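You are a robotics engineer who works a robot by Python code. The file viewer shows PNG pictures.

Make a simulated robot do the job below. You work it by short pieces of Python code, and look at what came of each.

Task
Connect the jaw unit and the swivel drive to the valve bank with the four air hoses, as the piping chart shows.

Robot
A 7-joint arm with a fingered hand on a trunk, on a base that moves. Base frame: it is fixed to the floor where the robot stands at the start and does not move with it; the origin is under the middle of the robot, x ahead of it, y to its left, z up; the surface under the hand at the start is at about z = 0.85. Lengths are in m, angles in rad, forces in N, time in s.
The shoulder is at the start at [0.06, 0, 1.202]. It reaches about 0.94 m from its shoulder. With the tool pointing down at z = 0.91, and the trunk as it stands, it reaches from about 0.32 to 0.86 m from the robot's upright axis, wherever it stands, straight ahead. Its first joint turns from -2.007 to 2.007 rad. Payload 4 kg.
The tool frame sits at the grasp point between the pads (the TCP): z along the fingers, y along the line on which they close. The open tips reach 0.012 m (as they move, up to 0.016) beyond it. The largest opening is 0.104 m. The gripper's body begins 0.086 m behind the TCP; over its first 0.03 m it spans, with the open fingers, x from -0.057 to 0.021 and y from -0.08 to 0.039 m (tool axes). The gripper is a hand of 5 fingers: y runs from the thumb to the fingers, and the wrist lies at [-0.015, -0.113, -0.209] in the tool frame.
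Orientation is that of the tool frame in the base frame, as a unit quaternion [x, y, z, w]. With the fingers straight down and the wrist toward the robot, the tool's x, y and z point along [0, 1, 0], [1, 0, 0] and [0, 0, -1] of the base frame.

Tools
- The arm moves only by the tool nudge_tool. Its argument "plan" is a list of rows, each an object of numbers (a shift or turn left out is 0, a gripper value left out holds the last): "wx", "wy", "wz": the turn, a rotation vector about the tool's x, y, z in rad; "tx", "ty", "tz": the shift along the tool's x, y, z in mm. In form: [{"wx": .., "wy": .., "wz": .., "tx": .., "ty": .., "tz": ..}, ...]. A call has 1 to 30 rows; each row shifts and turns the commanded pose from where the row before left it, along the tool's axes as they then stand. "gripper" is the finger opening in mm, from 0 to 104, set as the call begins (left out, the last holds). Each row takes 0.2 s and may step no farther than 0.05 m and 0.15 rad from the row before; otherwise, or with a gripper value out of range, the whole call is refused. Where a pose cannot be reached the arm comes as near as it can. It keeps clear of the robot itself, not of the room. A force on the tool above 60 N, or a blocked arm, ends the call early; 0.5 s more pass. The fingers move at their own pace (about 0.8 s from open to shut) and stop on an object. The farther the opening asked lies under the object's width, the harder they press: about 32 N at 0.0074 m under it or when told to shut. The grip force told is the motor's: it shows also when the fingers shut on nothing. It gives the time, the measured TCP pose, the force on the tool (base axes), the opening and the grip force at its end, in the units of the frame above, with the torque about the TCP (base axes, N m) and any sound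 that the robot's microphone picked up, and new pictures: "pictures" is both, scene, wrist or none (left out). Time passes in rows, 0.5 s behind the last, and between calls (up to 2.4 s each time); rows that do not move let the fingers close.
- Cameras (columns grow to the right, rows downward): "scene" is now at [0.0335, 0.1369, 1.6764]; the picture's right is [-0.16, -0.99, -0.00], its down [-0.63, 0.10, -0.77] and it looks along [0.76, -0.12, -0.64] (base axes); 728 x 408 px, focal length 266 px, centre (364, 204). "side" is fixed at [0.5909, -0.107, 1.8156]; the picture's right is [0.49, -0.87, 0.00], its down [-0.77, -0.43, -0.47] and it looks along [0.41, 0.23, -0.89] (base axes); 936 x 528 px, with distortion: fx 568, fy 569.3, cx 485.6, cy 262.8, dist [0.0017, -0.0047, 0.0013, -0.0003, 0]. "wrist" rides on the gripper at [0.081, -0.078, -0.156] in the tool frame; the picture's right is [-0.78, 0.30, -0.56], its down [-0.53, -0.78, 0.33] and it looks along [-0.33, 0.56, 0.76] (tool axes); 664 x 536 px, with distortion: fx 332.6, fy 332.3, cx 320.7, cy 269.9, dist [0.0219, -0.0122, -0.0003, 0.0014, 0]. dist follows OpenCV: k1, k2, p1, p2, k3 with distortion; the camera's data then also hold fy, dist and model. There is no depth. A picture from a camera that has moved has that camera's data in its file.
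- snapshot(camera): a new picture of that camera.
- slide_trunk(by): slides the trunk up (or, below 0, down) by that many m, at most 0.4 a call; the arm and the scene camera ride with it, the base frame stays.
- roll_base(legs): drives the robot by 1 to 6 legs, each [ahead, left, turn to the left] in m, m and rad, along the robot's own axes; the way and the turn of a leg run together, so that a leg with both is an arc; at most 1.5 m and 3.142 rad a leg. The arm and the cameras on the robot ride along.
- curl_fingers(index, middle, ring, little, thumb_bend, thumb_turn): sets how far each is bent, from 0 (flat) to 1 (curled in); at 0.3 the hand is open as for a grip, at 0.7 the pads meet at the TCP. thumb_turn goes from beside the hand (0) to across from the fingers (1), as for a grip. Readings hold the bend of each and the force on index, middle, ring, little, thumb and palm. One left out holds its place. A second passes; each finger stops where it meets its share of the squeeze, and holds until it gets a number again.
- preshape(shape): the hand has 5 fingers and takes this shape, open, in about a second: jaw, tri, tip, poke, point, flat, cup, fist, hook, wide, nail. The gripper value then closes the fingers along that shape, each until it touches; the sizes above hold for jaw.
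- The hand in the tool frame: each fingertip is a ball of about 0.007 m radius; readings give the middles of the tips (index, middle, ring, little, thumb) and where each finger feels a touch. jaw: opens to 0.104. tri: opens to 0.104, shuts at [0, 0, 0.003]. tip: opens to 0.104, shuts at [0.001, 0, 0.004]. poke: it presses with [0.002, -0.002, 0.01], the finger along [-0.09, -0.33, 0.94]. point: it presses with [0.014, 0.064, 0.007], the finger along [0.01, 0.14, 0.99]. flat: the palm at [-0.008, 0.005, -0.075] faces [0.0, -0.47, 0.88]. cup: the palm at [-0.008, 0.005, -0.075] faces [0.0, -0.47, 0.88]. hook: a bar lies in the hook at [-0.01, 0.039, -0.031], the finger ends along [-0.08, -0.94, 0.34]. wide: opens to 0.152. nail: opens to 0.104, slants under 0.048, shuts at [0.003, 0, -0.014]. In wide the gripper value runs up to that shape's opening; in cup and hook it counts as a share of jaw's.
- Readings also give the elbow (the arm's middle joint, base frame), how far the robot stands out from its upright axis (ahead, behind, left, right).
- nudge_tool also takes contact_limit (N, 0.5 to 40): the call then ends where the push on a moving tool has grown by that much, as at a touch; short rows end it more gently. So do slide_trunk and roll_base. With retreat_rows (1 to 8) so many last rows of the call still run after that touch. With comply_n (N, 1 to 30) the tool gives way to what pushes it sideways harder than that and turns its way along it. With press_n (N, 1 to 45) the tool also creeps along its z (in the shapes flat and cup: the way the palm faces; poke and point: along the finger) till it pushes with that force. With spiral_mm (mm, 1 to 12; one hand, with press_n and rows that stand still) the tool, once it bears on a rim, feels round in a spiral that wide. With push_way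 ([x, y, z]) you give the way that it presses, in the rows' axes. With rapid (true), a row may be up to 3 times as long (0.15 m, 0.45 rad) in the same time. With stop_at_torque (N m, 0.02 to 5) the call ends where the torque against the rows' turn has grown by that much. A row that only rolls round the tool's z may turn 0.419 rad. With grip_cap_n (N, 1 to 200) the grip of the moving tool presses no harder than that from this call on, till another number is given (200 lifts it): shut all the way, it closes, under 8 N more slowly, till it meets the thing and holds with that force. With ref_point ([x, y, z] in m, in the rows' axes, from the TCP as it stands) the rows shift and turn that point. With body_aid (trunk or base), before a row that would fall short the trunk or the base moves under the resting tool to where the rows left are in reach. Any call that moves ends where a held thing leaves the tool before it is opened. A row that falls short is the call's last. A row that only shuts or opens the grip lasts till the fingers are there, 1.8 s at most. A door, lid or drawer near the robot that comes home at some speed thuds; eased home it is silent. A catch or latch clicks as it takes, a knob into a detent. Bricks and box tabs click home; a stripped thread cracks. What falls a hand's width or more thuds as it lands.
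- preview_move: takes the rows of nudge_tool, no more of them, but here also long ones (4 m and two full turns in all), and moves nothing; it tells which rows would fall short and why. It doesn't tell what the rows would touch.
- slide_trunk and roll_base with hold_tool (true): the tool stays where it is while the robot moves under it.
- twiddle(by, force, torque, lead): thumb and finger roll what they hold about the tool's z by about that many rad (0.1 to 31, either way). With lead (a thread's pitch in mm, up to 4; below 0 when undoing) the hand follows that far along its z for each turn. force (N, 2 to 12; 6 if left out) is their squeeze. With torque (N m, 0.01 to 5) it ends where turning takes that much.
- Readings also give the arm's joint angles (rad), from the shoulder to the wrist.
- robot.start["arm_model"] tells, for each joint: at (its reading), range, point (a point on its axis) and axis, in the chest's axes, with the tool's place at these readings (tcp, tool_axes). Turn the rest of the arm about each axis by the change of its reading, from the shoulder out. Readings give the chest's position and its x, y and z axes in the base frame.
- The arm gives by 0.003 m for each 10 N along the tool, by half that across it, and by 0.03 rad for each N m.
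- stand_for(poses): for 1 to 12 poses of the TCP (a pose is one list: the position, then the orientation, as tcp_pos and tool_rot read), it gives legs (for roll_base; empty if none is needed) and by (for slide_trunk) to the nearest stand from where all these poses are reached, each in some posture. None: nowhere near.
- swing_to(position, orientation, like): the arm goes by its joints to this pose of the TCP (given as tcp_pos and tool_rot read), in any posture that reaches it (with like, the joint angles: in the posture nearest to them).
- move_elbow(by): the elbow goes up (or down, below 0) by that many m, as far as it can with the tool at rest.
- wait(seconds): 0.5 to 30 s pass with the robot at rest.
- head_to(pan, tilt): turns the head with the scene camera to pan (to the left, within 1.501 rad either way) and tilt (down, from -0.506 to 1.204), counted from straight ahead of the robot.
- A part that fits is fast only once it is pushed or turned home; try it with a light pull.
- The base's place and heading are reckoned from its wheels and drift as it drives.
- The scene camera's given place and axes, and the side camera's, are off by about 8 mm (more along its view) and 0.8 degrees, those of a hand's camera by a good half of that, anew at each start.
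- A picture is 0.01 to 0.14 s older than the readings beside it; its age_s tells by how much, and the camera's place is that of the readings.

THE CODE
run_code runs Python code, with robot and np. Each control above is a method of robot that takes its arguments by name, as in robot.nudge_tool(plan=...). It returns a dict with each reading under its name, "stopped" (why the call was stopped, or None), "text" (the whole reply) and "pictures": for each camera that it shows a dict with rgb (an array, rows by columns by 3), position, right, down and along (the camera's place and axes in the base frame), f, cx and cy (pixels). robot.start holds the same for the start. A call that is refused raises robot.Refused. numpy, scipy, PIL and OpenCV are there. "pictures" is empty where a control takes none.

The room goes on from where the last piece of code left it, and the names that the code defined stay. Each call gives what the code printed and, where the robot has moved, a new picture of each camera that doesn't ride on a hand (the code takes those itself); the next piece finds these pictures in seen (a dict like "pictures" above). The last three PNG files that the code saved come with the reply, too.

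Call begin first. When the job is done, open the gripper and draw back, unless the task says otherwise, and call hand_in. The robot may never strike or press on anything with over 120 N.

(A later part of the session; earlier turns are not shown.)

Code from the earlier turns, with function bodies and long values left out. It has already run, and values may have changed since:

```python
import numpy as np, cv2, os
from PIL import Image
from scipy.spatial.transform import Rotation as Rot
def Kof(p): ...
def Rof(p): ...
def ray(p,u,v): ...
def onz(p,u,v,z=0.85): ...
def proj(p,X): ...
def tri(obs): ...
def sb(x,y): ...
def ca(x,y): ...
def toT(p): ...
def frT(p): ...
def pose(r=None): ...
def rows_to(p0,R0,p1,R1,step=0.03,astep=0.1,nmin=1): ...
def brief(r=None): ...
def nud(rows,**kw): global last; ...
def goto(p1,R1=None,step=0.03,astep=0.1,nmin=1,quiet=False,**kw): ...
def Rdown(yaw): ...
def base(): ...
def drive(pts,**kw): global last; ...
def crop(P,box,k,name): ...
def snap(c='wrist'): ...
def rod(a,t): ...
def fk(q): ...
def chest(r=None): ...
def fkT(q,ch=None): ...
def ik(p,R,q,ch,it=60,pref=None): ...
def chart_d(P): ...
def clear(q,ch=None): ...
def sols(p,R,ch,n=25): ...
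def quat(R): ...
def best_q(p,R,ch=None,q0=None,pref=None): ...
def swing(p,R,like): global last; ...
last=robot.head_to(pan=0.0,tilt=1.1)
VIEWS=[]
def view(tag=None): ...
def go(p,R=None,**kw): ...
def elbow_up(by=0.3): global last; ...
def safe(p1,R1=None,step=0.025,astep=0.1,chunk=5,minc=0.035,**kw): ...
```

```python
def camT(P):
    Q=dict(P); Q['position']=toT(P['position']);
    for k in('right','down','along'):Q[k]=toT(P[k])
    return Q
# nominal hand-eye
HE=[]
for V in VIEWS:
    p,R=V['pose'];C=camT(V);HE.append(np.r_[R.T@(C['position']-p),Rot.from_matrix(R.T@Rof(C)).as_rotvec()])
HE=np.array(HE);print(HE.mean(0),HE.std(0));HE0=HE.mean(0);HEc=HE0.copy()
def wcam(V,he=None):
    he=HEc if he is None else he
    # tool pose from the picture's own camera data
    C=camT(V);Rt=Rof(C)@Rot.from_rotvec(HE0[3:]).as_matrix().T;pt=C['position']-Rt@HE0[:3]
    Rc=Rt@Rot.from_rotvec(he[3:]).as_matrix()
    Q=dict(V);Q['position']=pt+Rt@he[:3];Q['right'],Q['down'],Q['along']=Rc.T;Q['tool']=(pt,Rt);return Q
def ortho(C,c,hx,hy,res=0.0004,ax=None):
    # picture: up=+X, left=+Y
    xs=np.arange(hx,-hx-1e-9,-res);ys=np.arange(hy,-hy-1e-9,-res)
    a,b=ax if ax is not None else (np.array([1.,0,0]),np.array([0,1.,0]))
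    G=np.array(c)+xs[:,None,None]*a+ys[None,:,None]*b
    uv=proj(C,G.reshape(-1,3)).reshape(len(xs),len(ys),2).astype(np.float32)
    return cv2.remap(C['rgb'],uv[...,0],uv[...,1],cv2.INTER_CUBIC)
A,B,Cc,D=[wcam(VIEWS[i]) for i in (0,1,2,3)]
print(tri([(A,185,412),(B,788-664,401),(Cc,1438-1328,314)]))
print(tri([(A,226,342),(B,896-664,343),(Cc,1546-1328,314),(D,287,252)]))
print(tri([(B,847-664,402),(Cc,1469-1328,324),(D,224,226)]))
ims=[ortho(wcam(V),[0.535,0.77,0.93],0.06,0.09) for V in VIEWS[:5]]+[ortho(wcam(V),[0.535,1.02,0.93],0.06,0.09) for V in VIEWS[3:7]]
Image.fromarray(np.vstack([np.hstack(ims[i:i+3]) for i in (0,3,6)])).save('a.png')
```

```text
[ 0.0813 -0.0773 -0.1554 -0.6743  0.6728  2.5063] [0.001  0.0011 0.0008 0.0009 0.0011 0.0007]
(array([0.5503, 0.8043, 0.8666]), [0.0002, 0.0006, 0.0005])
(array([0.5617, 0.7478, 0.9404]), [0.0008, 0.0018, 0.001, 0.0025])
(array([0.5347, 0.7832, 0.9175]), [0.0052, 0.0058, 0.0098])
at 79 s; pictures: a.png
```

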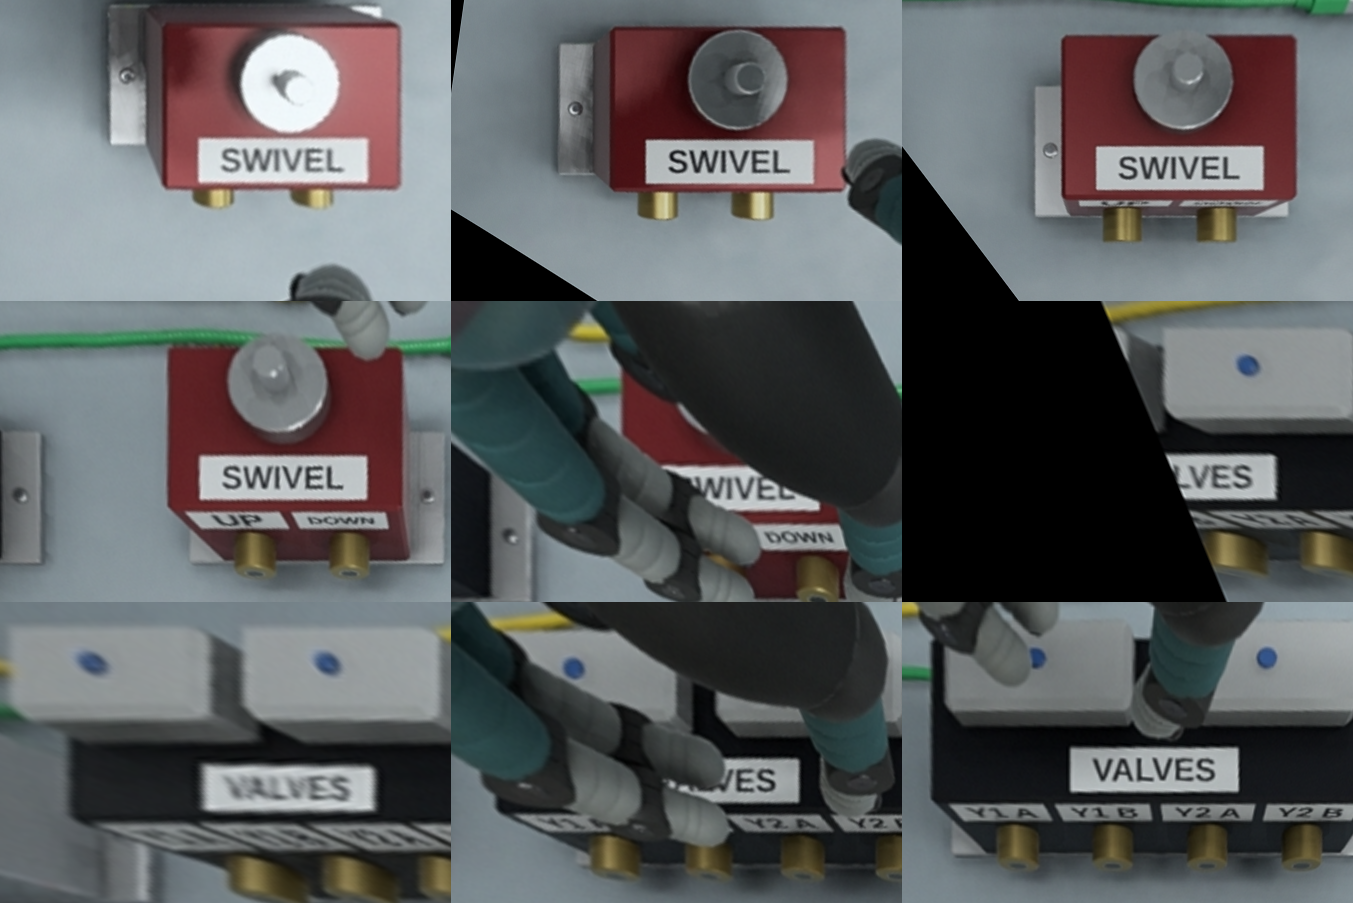

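```python
def rd():
    global last
    last=robot.wait(seconds=0.5); return last
for i in range(3):
    rd(); W=snap(); print(pose()[0],Rot.from_matrix(Rdown(150).T@pose()[1]).as_rotvec(),wcam(W)['tool'][0],fkT(last['joint angles'])[0])
for i in range(5):
    nud([dict(tz=-5)],pictures='wrist'); W=last['pictures']['wrist'];print('m',pose()[0],Rot.from_matrix(Rdown(150).T@pose()[1]).as_rotvec(),wcam(W)['tool'][0],fkT(last['joint angles'])[0])
    rd(); W=snap(); print('r',pose()[0],Rot.from_matrix(Rdown(150).T@pose()[1]).as_rotvec(),wcam(W)['tool'][0],fkT(last['joint angles'])[0])
```

```text
[0.5196 1.0204 0.9997] [-0.0089  0.008  -0.0056] [0.5207 1.0199 0.9997] [0.5184 1.0208 1.0001]
[0.5196 1.0204 0.9998] [-0.0089  0.008  -0.0056] [0.5206 1.0199 0.9997] [0.5187 1.0206 1.0004]
[0.5196 1.0204 0.9998] [-0.0089  0.008  -0.0056] [0.5207 1.0198 0.9997] [0.5187 1.0206 1.0004]
m [0.5199 1.0191 1.004 ] [-0.0089  0.008  -0.0056] [0.5197 1.0203 1.0041] [0.5191 1.0209 1.0055]
r [0.5198 1.0191 1.0041] [-0.0061  0.0082 -0.0056] [0.5196 1.0203 1.0043] [0.5185 1.0206 1.0048]
m [0.5192 1.0204 1.0084] [-0.0061  0.0082  0.0028] [0.5194 1.0201 1.008 ] [0.5192 1.0203 1.0099]
r [0.5191 1.0204 1.0083] [-0.0062  0.011   0.0057] [0.5193 1.0201 1.008 ] [0.519  1.0202 1.0095]
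m [0.5194 1.0195 1.0122] [-0.0062  0.011   0.0057] [0.5195 1.0198 1.0131] [0.519  1.0198 1.0138]
r [0.5196 1.0194 1.0123] [-0.0062  0.011   0.0057] [0.5196 1.0197 1.0131] [0.519  1.0198 1.0138]
m [0.5198 1.0208 1.0181] [-0.0062  0.011   0.0057] [0.5202 1.0195 1.0171] [0.5188 1.0206 1.019 ]
r [0.5199 1.0206 1.0183] [-0.0062  0.011   0.0057] [0.5203 1.0193 1.0174] [0.5191 1.0195 1.019 ]
m [0.5201 1.0196 1.0226] [-0.0061  0.0082  0.0057] [0.5189 1.0219 1.0223] [0.52   1.0206 1.0241]
r [0.5201 1.0197 1.0226] [-0.0062  0.011   0.0057] [0.5188 1.0219 1.0224] [0.5197 1.0201 1.0236]
at 86 s; pictures: scene, side
```

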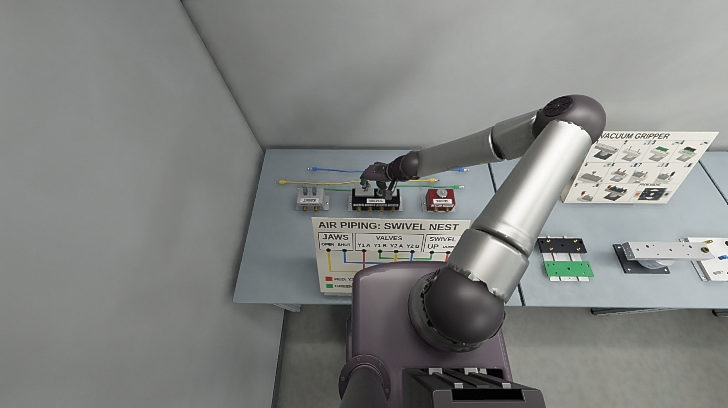

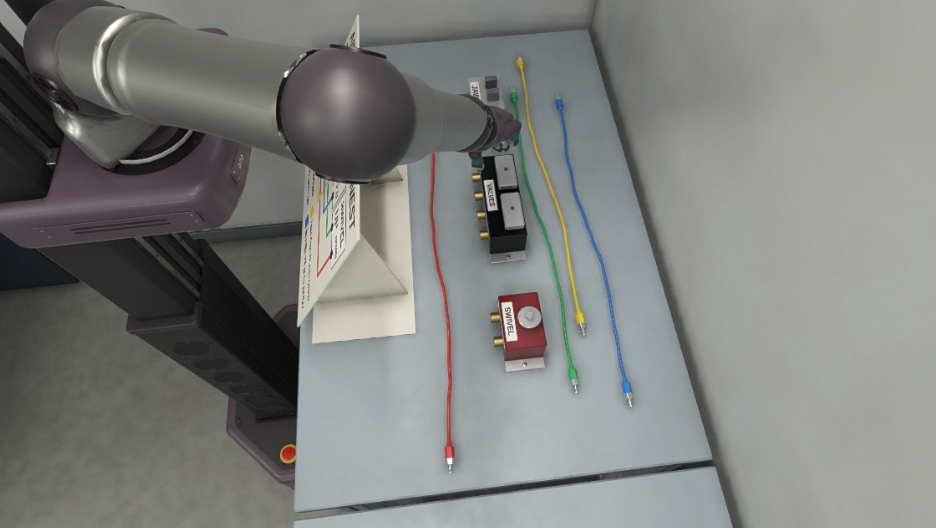

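```python
def Rt_(yaw,rx=0,ry=0): return Rdown(yaw)@Rot.from_euler('xy',[rx,ry],degrees=True).as_matrix()
n0=len(VIEWS)
for p,R in [([0.58,0.97,1.02],Rt_(110)),([0.58,0.95,1.02],Rt_(70,-15,0)),([0.56,0.93,1.0],Rt_(30,0,15)),([0.50,0.95,1.0],Rt_(0)),([0.50,0.80,0.99],Rt_(0,-15,-10)),([0.49,0.72,0.97],Rt_(0)),([0.52,0.72,0.98],Rt_(-40)),([0.50,0.66,0.93],Rt_(0))]:
    if not safe(p,R): break
    rd();view()
ims=[v['rgb'] for v in VIEWS[n0:]]
while len(ims)<9: ims.append(ims[0]*0)
Image.fromarray(np.vstack([np.hstack(ims[i:i+3]) for i in (0,3,6)])).save('a.png')
```

```text
t 89.4 p [0.582  0.968  1.0179] x [-0.339  0.941 -0.004] z [ 0.004 -0.003 -1.   ] F [ 0.2 -0.4  0.1] w 0.03 g 0.0 stop None
   q [0.866, 1.676, 1.117, 1.864, 0.698, -0.764, -2.044] elb [0.323 0.633 1.365] ff [0.0, 0.1, 0.0, 0.0, 0.1, 0.2]
   ! joints allow a turn about the tool's z of: [0.873, -0.349]
   clear [(0.08, 0.226), (0.085, 0.194)]
HALT (0.029, 0.218)
t 92.7 p [0.5783 0.9494 1.0195] x [ 0.342  0.94  -0.003] z [ 0.245 -0.092 -0.965] F [-0.7  0.4  1. ] w 0.03 g 0.1 stop None
   q [0.778, 1.89, 1.101, 1.953, 0.169, -1.477, -1.283] elb [0.335 0.665 1.293] ff [0.0, 0.0, 0.1, 0.1, 0.0, 0.0]
   ! joints allow a turn about the tool's z of: [0.0, -4.538]
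at 93 s; pictures: scene, side, a.png
```

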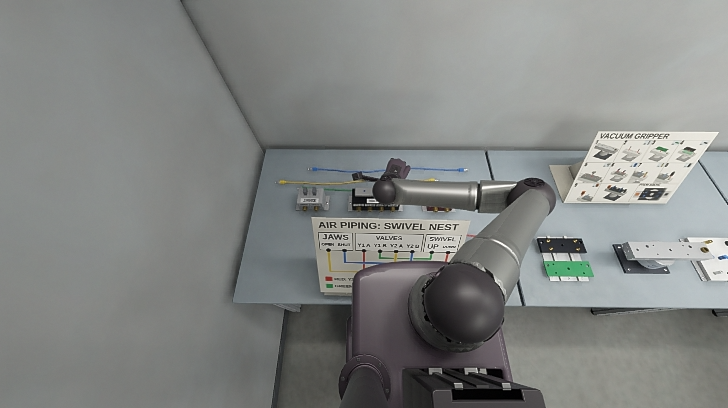

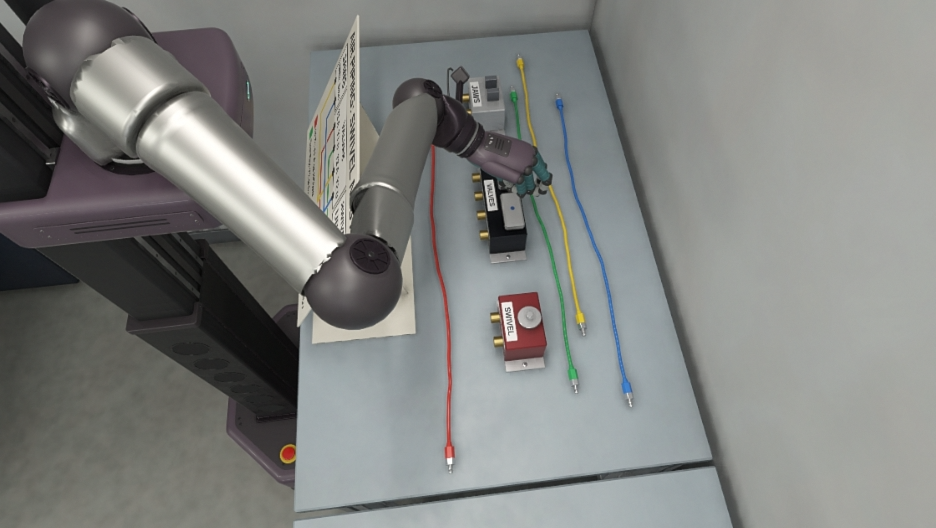

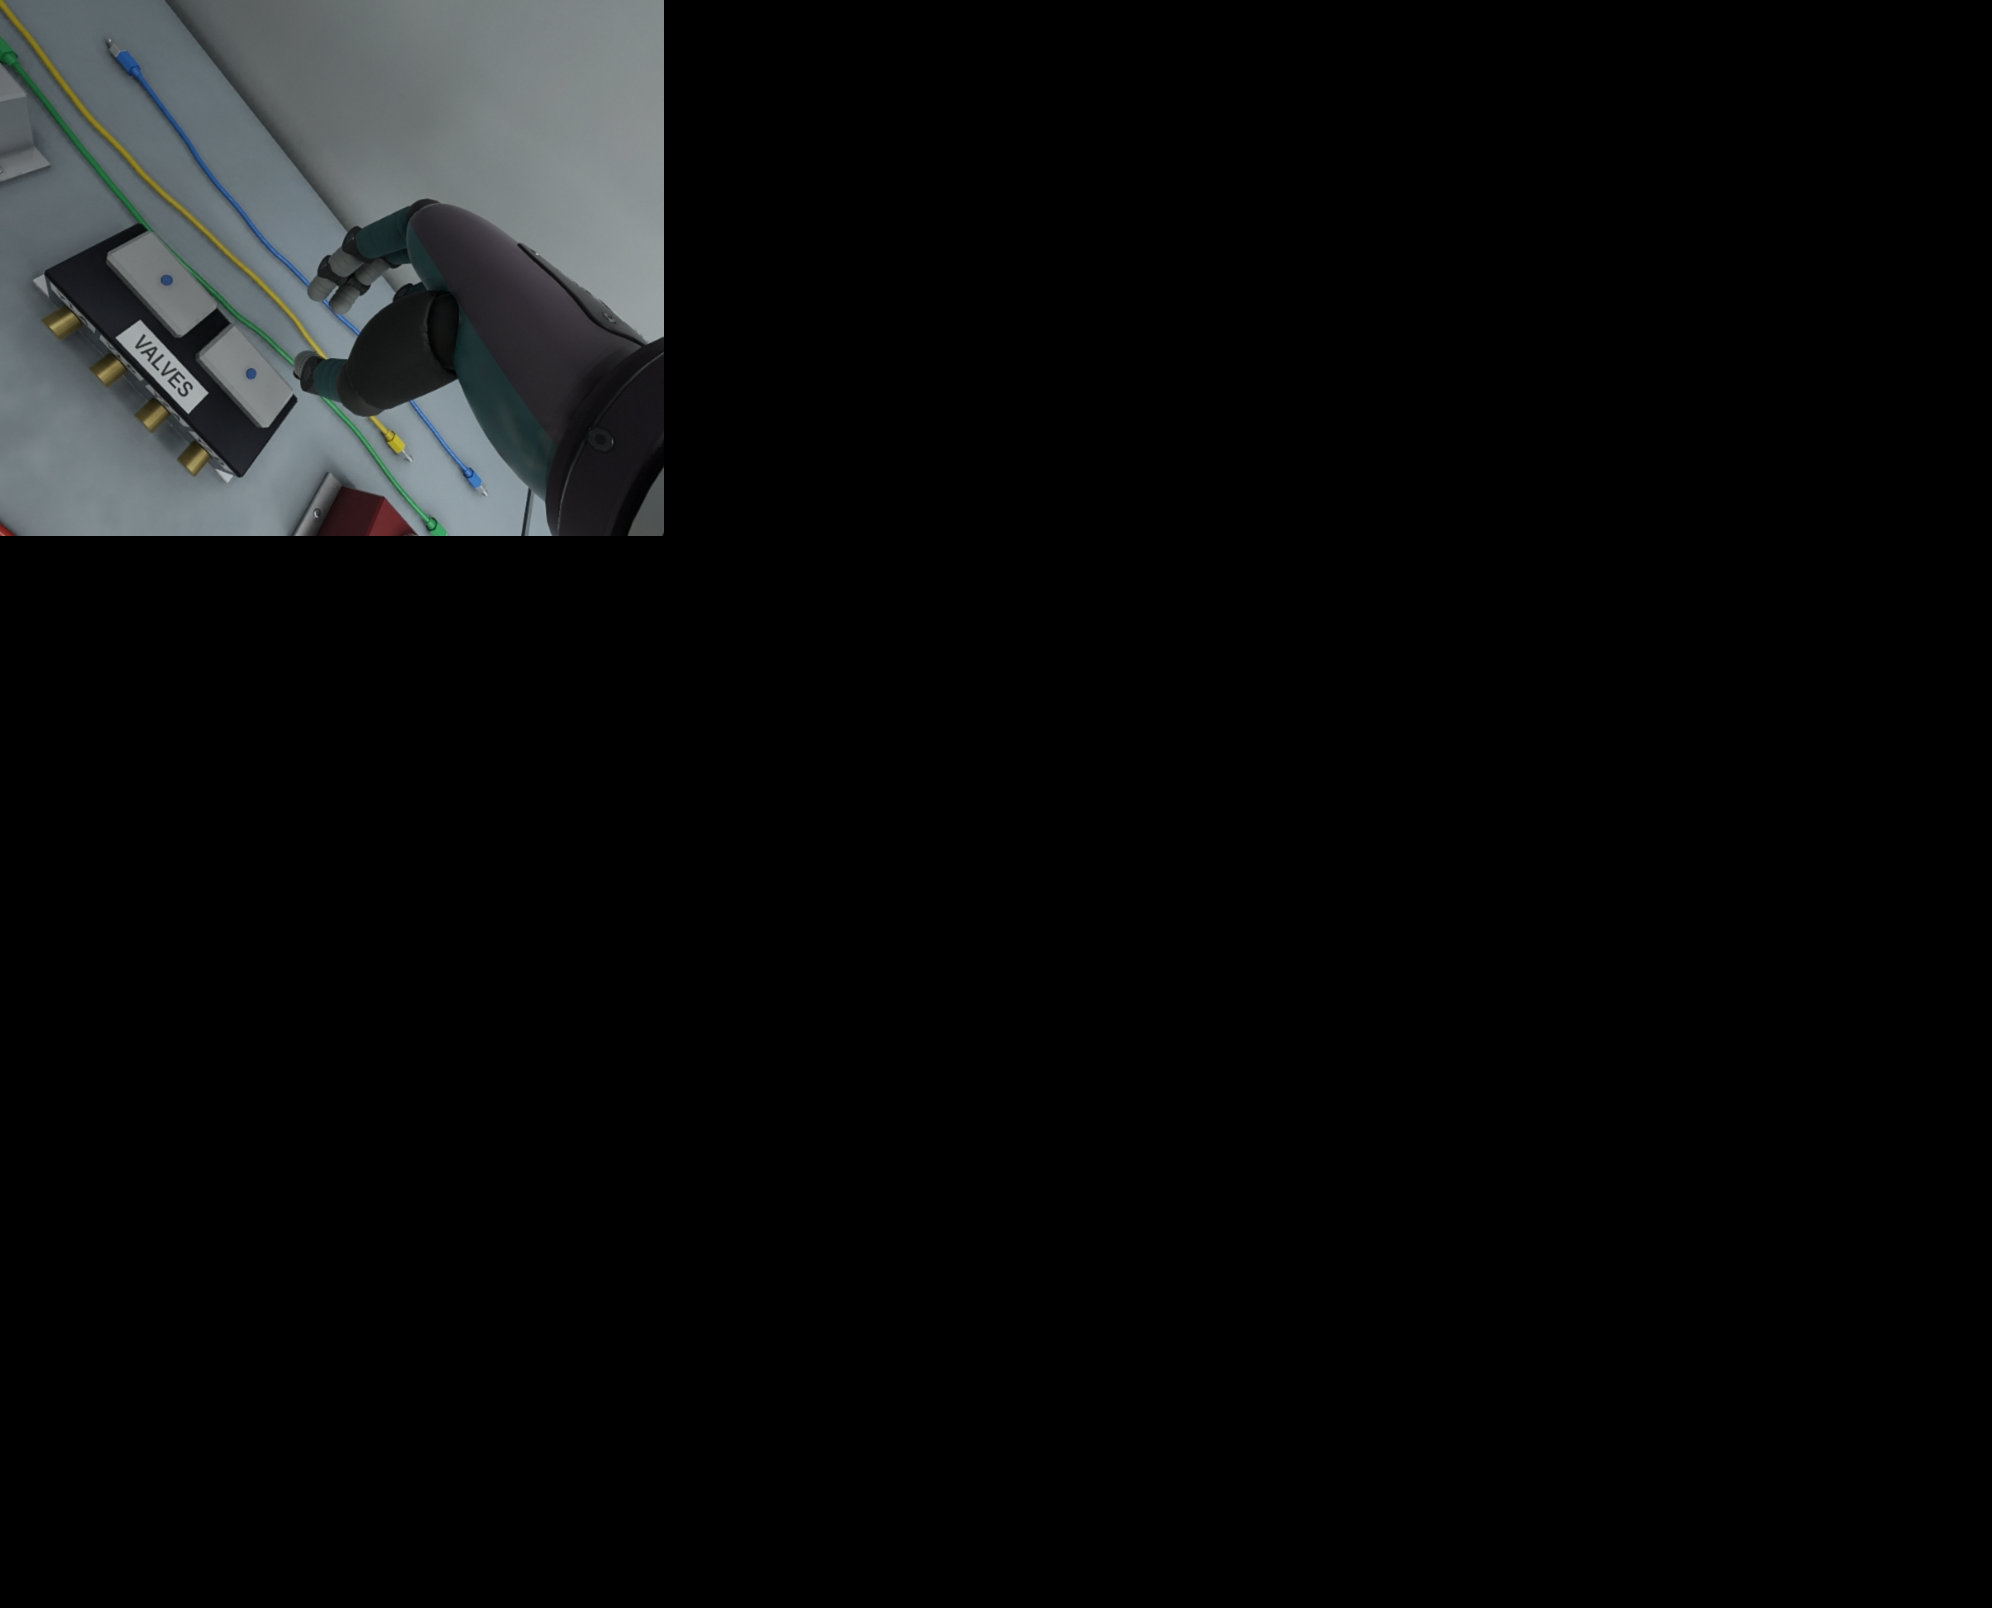

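```python
elbow_up(0.25)
def elbow_gain():
    p,R,_,_=fkT(last['joint angles']);q,e=best_q(p,R)
    return fkT(q)[2][3][2]-fkT(last['joint angles'])[2][3][2],clear(q)[0]
def safe(p1,R1=None,step=0.025,astep=0.1,chunk=4,minc=0.03,raise_at=0.07,**kw):
    global last
    p0,R0=pose()
    if R1 is None:R1=R0
    rows=rows_to(p0,R0,p1,R1,step,astep); n=len(rows); cs=[]
    rv=Rot.from_matrix(R0.T@R1).as_rotvec();p1=np.array(p1,float)
    k=int(np.ceil(n/chunk))
    for i in range(1,k+1):
        goto(p0+(p1-p0)*i/k,R0@Rot.from_rotvec(rv*i/k).as_matrix(),step=step,astep=astep,quiet=True,**kw)
        if last['stopped']: print('STOP');brief();return False
        c=clear(last['joint angles'])
        if c[0]<raise_at:
            g,c2=elbow_gain()
            if g>0.03 and c2>c[0]+0.008:
                last=robot.move_elbow(by=float(g-0.01));c=clear(last['joint angles']);cs.append('up')
        cs.append(c)
        if min(c)<minc: print('HALT',c);brief();return False
    brief();print('   clear',cs);return True
rd();view()
```

```text
t 95.1 p [0.5769 0.9488 1.0192] x [ 0.338  0.941 -0.003] z [ 0.245 -0.092 -0.965] F [ 0.6 -0.1  0. ] w 0.03 g 0.1 stop None
   q [-0.087, 1.178, 0.199, 1.951, 0.63, -0.993, -0.202] elb [0.42  0.925 1.536] ff [0.0, 0.0, 0.0, 0.0, 0.0, 0.0]
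   clear (0.055, 0.217)
at 96 s; pictures: scene, side
```

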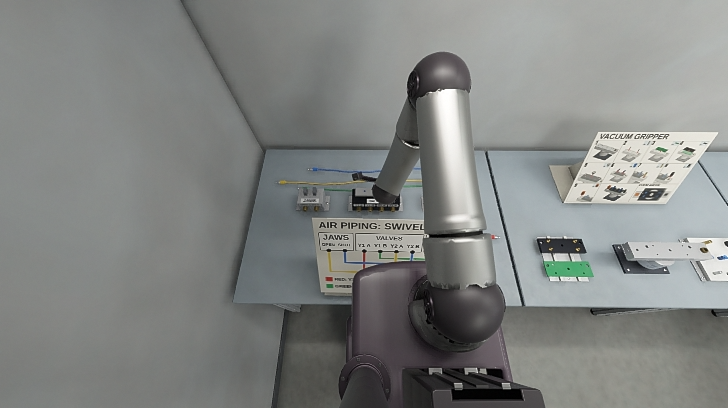

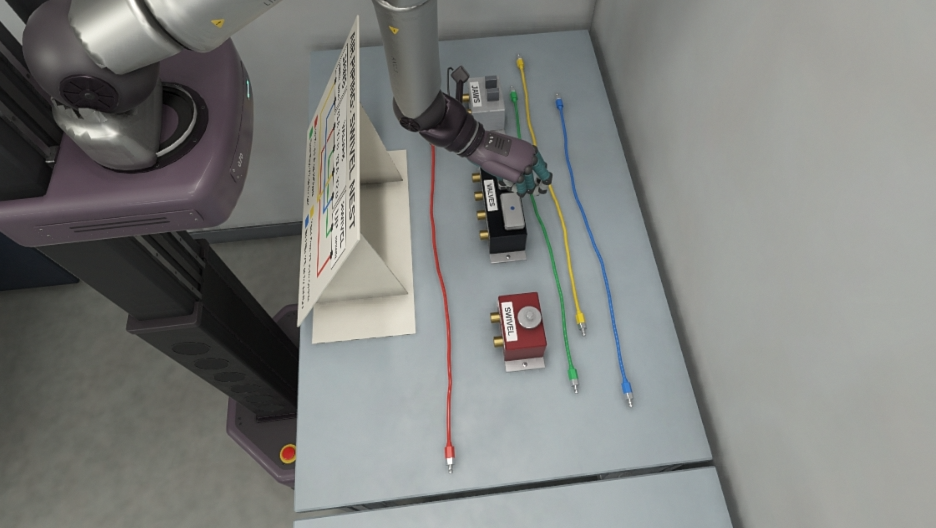

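```python
OFF=np.array([0.012,-0.02,0.0])   # odometry frame minus true frame
_cd=chart_d
def chart_d(P): return _cd(np.atleast_2d(P)-OFF)
n0=len(VIEWS)
for p,R in [([0.57,0.93,1.01],Rt_(30,0,15)),([0.51,0.95,1.0],Rt_(0)),([0.51,0.80,0.99],Rt_(0,-15,-10)),([0.49,0.72,0.97],Rt_(0)),([0.52,0.72,0.98],Rt_(-40)),([0.50,0.64,0.95],Rt_(0))]:
    if not safe(p,R): break
    rd();view()
ims=[v['rgb'] for v in VIEWS[n0:]]
while len(ims)<6: ims.append(ims[0]*0)
Image.fromarray(np.vstack([np.hstack(ims[i:i+3]) for i in (0,3)])).save('a.png')
```

```text
t 98.1 p [0.5696 0.9276 1.0092] x [0.837 0.484 0.256] z [ 0.223  0.126 -0.967] F [ 0.2 -0.5  0. ] w 0.03 g 0.1 stop None
   q [0.063, 1.173, 0.356, 1.878, 1.066, -0.888, 0.014] elb [0.421 0.877 1.538] ff [0.0, 0.0, 0.0, 0.0, 0.1, 0.1]
   ! joints allow a turn about the tool's z of: [4.887, -6.283]
   clear [(0.059, 0.219), (0.078, 0.224)]
t 101.6 p [0.5102 0.9515 0.9999] x [ 1.    -0.     0.004] z [ 0.004  0.    -1.   ] F [ 0.   0.4 -0.3] w 0.03 g 0.1 stop None
   q [0.005, 1.253, 0.503, 1.674, 1.794, -1.159, -0.188] elb [0.43  0.897 1.51 ] ff [0.1, 0.0, 0.1, 0.1, 0.0, 0.1]
   ! joints allow a turn about the tool's z of: [4.189, -5.585]
   clear [(0.096, 0.214), (0.118, 0.196)]
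t 105.4 p [0.5095 0.8013 0.9903] x [ 0.984  0.004 -0.177] z [-0.17  -0.257 -0.951] F [1.  0.7 0. ] w 0.03 g 0.1 stop None
   q [0.106, 1.323, 0.321, 1.588, 1.747, -1.26, -0.44] elb [0.436 0.861 1.49 ] ff [0.0, 0.0, 0.1, 0.1, 0.0, 0.0]
   ! joints allow a turn about the tool's z of: [4.363, -5.236]
   clear [(0.128, 0.182), (0.134, 0.171)]
t 107.2 p [0.4908 0.7191 0.9716] x [ 1.    -0.    -0.002] z [-0.002 -0.001 -1.   ] F [ 1.   0.3 -0.4] w 0.03 g 0.0 stop None
   q [0.382, 1.23, 0.234, 1.78, 1.457, -0.834, -0.271] elb [0.406 0.774 1.518] ff [0.0, 0.0, 0.0, 0.1, 0.0, 0.1]
   ! joints allow a turn about the tool's z of: [4.712, -1.92]
   clear [(0.094, 0.216)]
t 110.4 p [0.5199 0.7204 0.9813] x [ 0.767 -0.641 -0.004] z [-0.001  0.006 -1.   ] F [-0.1  1.3 -0.3] w 0.03 g 0.0 stop None
   q [0.443, 1.323, 0.389, 1.415, 2.039, -1.154, -0.298] elb [0.407 0.753 1.488] ff [0.0, 0.0, 0.0, 0.0, 0.0, 0.1]
   ! joints allow a turn about the tool's z of: [4.014, -5.585]
   clear [(0.137, 0.175), (0.168, 0.149)]
t 113.4 p [0.5001 0.6401 0.9508] x [1.    0.002 0.004] z [ 0.004  0.002 -1.   ] F [ 0.5 -0.2  0.6] w 0.03 g 0.0 stop None
   q [0.494, 1.293, 0.159, 1.648, 1.393, -0.728, -0.37] elb [0.393 0.738 1.496] ff [0.1, 0.0, 0.1, 0.0, 0.0, 0.0]
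   ! joints allow a turn about the tool's z of: [4.887, -1.745]
   clear [(0.135, 0.171), (0.095, 0.208)]
at 114 s; pictures: scene, side, a.png
```

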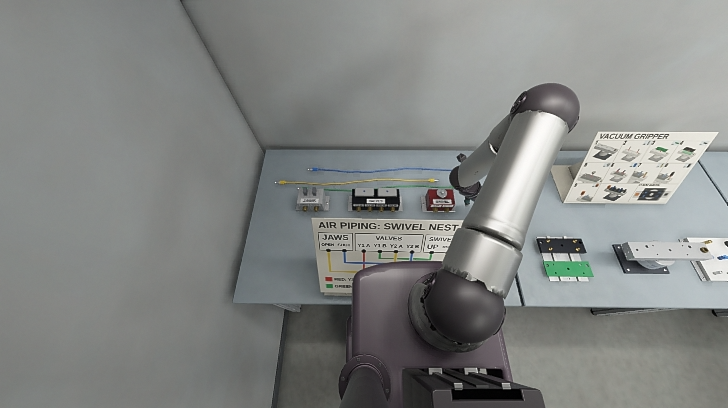

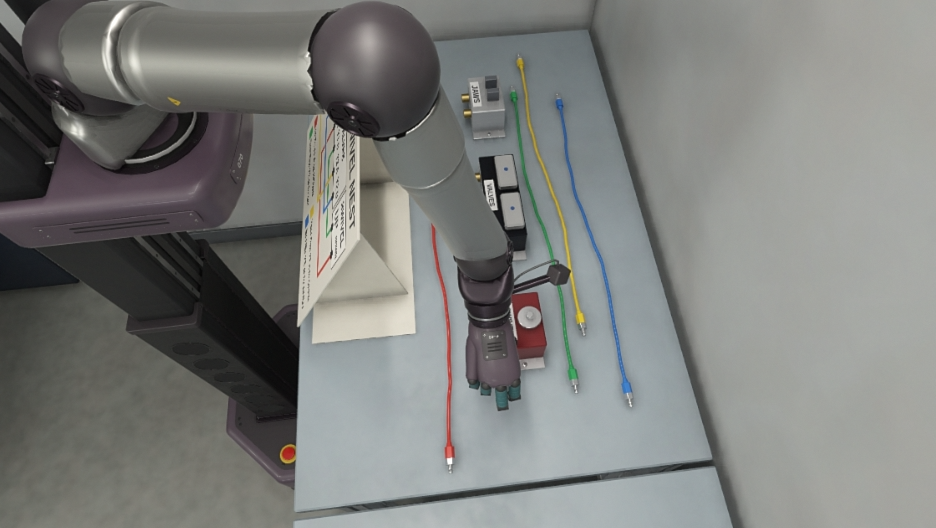

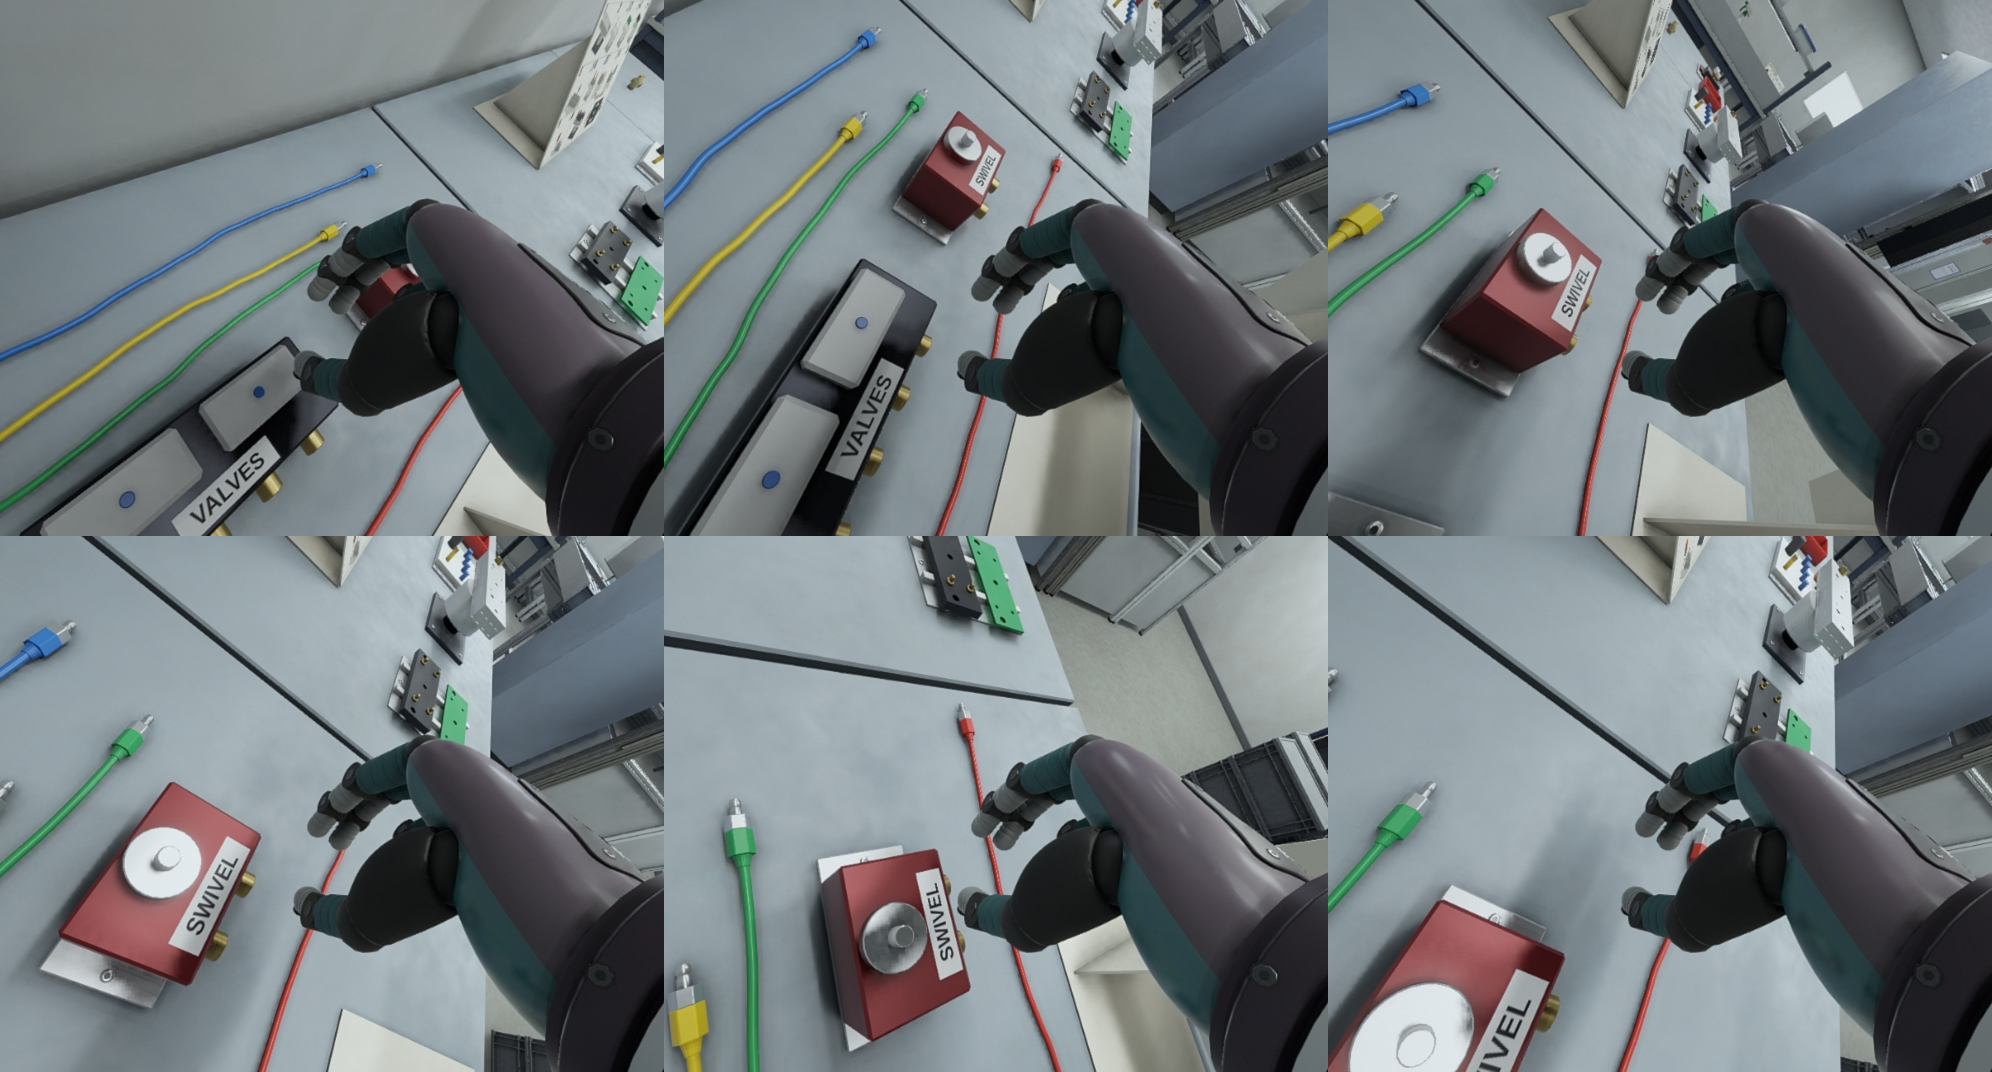

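```python
from scipy.optimize import least_squares
def gray(a): return cv2.cvtColor(a,cv2.COLOR_RGB2GRAY).astype(np.float32)
RES=0.0002
def match(C,X,tm,sr=0.008,ax=None):
    h=(tm.shape[0]-1)/2*RES;w=(tm.shape[1]-1)/2*RES
    uv=proj(C,X)[0]
    if (np.array(X)-C['position'])@C['along']<0.05 or not(8<uv[0]<C['rgb'].shape[1]-8 and 8<uv[1]<C['rgb'].shape[0]-8): return None,0,None
    im=ortho(C,X,h+sr,w+sr,RES,ax).astype(np.float32)
    m=cv2.matchTemplate(im,tm.astype(np.float32),cv2.TM_CCOEFF_NORMED);_,v,_,(j,i)=cv2.minMaxLoc(m)
    if not(0<i<m.shape[0]-1 and 0<j<m.shape[1]-1): return None,0,None
    di=0.5*(m[i-1,j]-m[i+1,j])/(m[i-1,j]-2*m[i,j]+m[i+1,j]);dj=0.5*(m[i,j-1]-m[i,j+1])/(m[i,j-1]-2*m[i,j]+m[i,j+1])
    a,b=ax if ax is not None else (np.array([1.,0,0]),np.array([0,1.,0]))
    Xm=np.array(X)+(sr-(i+di)*RES)*a+(sr-(j+dj)*RES)*b
    return proj(C,Xm)[0],v,Xm
F={'swL':([0.531,0.775,0.928],1,0.011),'swR':([0.531,0.722,0.928],1,0.011),'vL':([0.527,1.03,0.928],7,0.011),'vR':([0.527,0.984,0.928],7,0.011),
   'd1':([0.572,1.055,0.940],7,0.006),'d2':([0.572,0.963,0.940],7,0.006),'scSL':([0.5503,0.8043,0.8666],1,0.006),'scSR':([0.55,0.69,0.8666],3,0.006),'scVR':([0.55,0.90,0.8666],5,0.006)}
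# centre the dots / screws from picked pixels
F['d1']=(list(tri([(wcam(VIEWS[7]),166.5,280),(wcam(VIEWS[9]),127,499),(wcam(VIEWS[10]),107,480)])[0]),7,0.006)
F['d2']=(list(tri([(wcam(VIEWS[7]),251,373.5),(wcam(VIEWS[9]),259,392),(wcam(VIEWS[10]),197,323)])[0]),7,0.006)
F['scSR']=(list(onz(wcam(VIEWS[3]),259.5,342,0.8666)),3,0.006);F['scVR']=(list(onz(wcam(VIEWS[5]),275.5,438,0.8666)),5,0.006)
def collect(F,cams,thr=0.85):
    obs=[];TM={}
    for k,(X,ref,h) in F.items():
        TM[k]=ortho(cams[ref],X,h,h,RES)
        for i,C in enumerate(cams):
            uv,v,_=match(C,X,TM[k])
            if uv is not None and v>thr: obs.append((k,i,uv,v))
    return obs,TM
cams=[wcam(V) for V in VIEWS]
obs,TM=collect(F,cams)
for k in F: print(k,np.round(F[k][0],4),[(i,round(v,2)) for kk,i,uv,v in obs if kk==k])
Image.fromarray(np.hstack([cv2.resize(t,(150,150)) for t in TM.values()])).save('a.png')
```

```text
swL [0.531 0.775 0.928] [(0, 0.98), (1, 1.0), (2, 0.99), (3, 0.99), (10, 0.96), (11, 0.95), (13, 0.98)]
swR [0.531 0.722 0.928] [(0, 0.95), (1, 1.0), (2, 0.97), (3, 0.95), (8, 0.93), (10, 0.94), (11, 0.93), (12, 0.87), (13, 0.95), (14, 0.88)]
vL [0.527 1.03  0.928] [(6, 0.96), (7, 1.0), (8, 0.99), (10, 0.86)]
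vR [0.527 0.984 0.928] [(5, 0.97), (6, 0.97), (7, 1.0), (8, 0.98), (9, 0.92), (10, 0.85)]
d1 [0.566  1.0493 0.9393] [(4, 0.91), (5, 0.93), (6, 0.9), (7, 1.0), (8, 0.99), (9, 0.96), (10, 0.97)]
d2 [0.5661 0.9613 0.9405] [(3, 0.96), (4, 0.92), (6, 0.97), (7, 1.0), (8, 0.99), (9, 0.98), (10, 0.92)]
scSL [0.5503 0.8043 0.8666] [(1, 1.0)]
scSR [0.5479 0.6899 0.8666] [(3, 1.0)]
scVR [0.5471 0.9064 0.8666] [(3, 0.91), (4, 0.87), (5, 1.0)]
at 114 s; pictures: a.png
```

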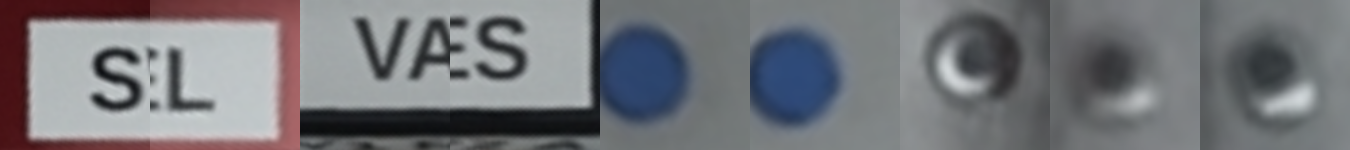

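```python
def toolpose(V):
    # average the two independent readings of the tool pose
    Q=wcam(V,HE0);pt,Rt=Q['tool'];p,R=V['pose']
    return (pt+p)/2, Rt@Rot.from_rotvec(Rot.from_matrix(Rt.T@R).as_rotvec()/2).as_matrix()
HE0=np.r_[0.081,-0.078,-0.156,HE0[3:]]
HH=[]
for V in VIEWS:
    p,R=V['pose'];C=camT(V);HH.append(np.r_[R.T@(C['position']-p),Rot.from_matrix(R.T@Rof(C)).as_rotvec()])
HE0=np.mean(HH,0);print(HE0,np.std(HH,0))
def mkcam(V,pt,Rt,he):
    Q={k:V[k] for k in('rgb','f','fy','cx','cy','dist')};Rc=Rt@Rot.from_rotvec(he[3:]).as_matrix()
    Q['position']=pt+Rt@he[:3];Q['right'],Q['down'],Q['along']=Rc.T;Q['tool']=(pt,Rt);return Q
TP=[toolpose(V) for V in VIEWS]
man=[('vc',0,(335,110)),('vc',9,(541,168)),('vc',10,(369,21)),('vc',11,(297,106)),('vc',12,(340,50)),('vc',14,(341,67)),('seam',0,(108,72)),('seam',1,(315,124)),('seam',9,(373,106))]
def ba(obs,F):
    keys=[k for k in F if sum(o[0]==k for o in obs)>=2]+['vc','seam']
    X0=[F[k][0] for k in keys[:-2]]+[tri([(cams[i],*uv) for kk,i,uv in man if kk==k])[0] for k in keys[-2:]]
    ob=[(keys.index(k),i,np.array(uv),0.35) for k,i,uv,v in obs if k in keys]+[(keys.index(k),i,np.array(uv),1.2) for k,i,uv in man]
    n=len(VIEWS)
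    def un(x):
        he=HE0+x[:6];d=x[6:6+6*n].reshape(n,6);X=x[6+6*n:].reshape(-1,3)
        return he,d,X,[mkcam(VIEWS[i],TP[i][0]+d[i,:3],TP[i][1]@Rot.from_rotvec(d[i,3:]).as_matrix(),he) for i in range(n)]
    def res(x):
        he,d,X,cs=un(x);r=[x[:3]/0.004,x[3:6]/0.008,d[:,:3].ravel()/0.0005,d[:,3:].ravel()/0.002]
        for i in range(n):
            o=[a for a in ob if a[1]==i]
            if o: r.append(((proj(cs[i],X[[a[0] for a in o]])-np.array([a[2] for a in o]))/np.array([a[3] for a in o])[:,None]).ravel())
        return np.concatenate(r)
    x0=np.r_[np.zeros(6+6*n),np.ravel(X0)]
    sol=least_squares(res,x0,loss='soft_l1',x_scale=0.001);cov=np.linalg.inv(sol.jac.T@sol.jac)
    he,d,X,cs=un(sol.x)
    print('dHE',sol.x[:6],'sd',np.sqrt(np.diag(cov))[:6],'rms',np.sqrt(np.mean(sol.fun[6+6*n:]**2)),d.std(0))
    return he,dict(zip(keys,X)),cs
he,XF,cams=ba(obs,F)
for it in range(1):
    for k in F:
        if k in XF: F[k]=(XF[k]+([0,0.003,0] if k in('d1','d2') else 0)+([0.003,0,0] if k in('vL','vR') else 0),F[k][1],F[k][2])
    obs,TM=collect(F,cams); he,XF,cams=ba(obs,F)
for k in XF:print(k,XF[k])
HEc=he
Image.fromarray(np.hstack([cv2.resize(t,(150,150)) for t in TM.values()])).save('a.png')
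```

```text
[ 0.0817 -0.0775 -0.1554 -0.6735  0.6722  2.5065] [0.0009 0.001  0.0008 0.0017 0.0017 0.0013]
dHE [ 0.0005 -0.0023  0.0017 -0.0026 -0.0037  0.0114] sd [0.0006 0.0005 0.0017 0.0032 0.0031 0.0021] rms 0.2678146611351228 [0.0004 0.0002 0.0002 0.0006 0.0004 0.0005]
dHE [ 0.0004 -0.0021  0.0014 -0.0019 -0.0045  0.0119] sd [0.0006 0.0006 0.0016 0.0034 0.0031 0.0021] rms 0.24951212236497636 [0.0004 0.0002 0.0002 0.0007 0.0003 0.0005]
swL [0.5284 0.775  0.917 ]
swR [0.5279 0.7201 0.9169]
vL [0.5295 1.0295 0.917 ]
vR [0.5289 0.9816 0.917 ]
d1 [0.5656 1.0515 0.9336]
d2 [0.565  0.9614 0.9334]
scVR [0.5509 0.9021 0.8565]
vc [0.5516 0.2302 0.8561]
seam [0.8244 0.4954 0.8518]
at 114 s; pictures: a.png
```

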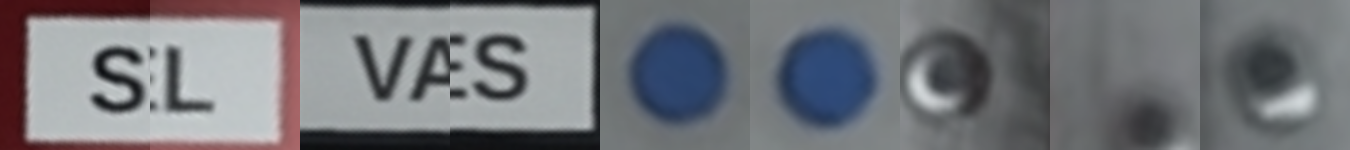

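```python
from PIL import ImageDraw
def grid(img,c,hx,hy,res,step=0.01,lab=('X','Y')):
    im=Image.fromarray(img.copy());d=ImageDraw.Draw(im)
    for v in np.arange(np.ceil((c[0]-hx)/step),np.floor((c[0]+hx)/step)+1)*step:
        y=(c[0]+hx-v)/res;d.line([(0,y),(10,y)],fill=(255,255,0));d.text((12,y-5),'%.0f'%(v*1000),fill=(255,255,0))
        for u in np.arange(np.ceil((c[1]-hy)/step),np.floor((c[1]+hy)/step)+1)*step:
            x=(c[1]+hy-u)/res;d.point([(x,y),(x+1,y),(x-1,y),(x,y+1),(x,y-1)],fill=(255,255,0))
    for u in np.arange(np.ceil((c[1]-hy)/step),np.floor((c[1]+hy)/step)+1)*step:
        x=(c[1]+hy-u)/res;d.line([(x,0),(x,10)],fill=(255,255,0));d.text((x-10,12),'%.0f'%(u*1000),fill=(255,255,0))
    return np.array(im)
def og(C,c,hx,hy,res=0.0002,step=0.01): return grid(ortho(C,c,hx,hy,res),c,hx,hy,res,step)
def vg(C,c,hz,hy,res=0.0002): return grid(ortho(C,c,hz,hy,res,(np.array([0,0,1.]),np.array([0,1.,0]))),(c[2],c[1]),hz,hy,res)
def tile(ims,n,name):
    ims=list(ims)
    while len(ims)%n: ims.append(ims[0]*0)
    Image.fromarray(np.vstack([np.hstack(ims[i:i+n]) for i in range(0,len(ims),n)])).save(name)
tile([og(cams[i],[0.505,0.747,0.88],0.025,0.045) for i in (1,2,3,4,12,0)],3,'a.png')
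tile([vg(cams[i],[0.497,y,0.885],0.025,0.045) for i,y in ((3,0.747),(4,0.747),(5,0.96),(6,0.96),(6,1.05),(6,1.265))],3,'b.png')
tile([og(cams[i],[0.628,0.655,0.859],0.02,0.045) for i in (1,2,4,12,13,14)],3,'c.png')
```

```text
at 114 s; pictures: a.png, b.png, c.png
```

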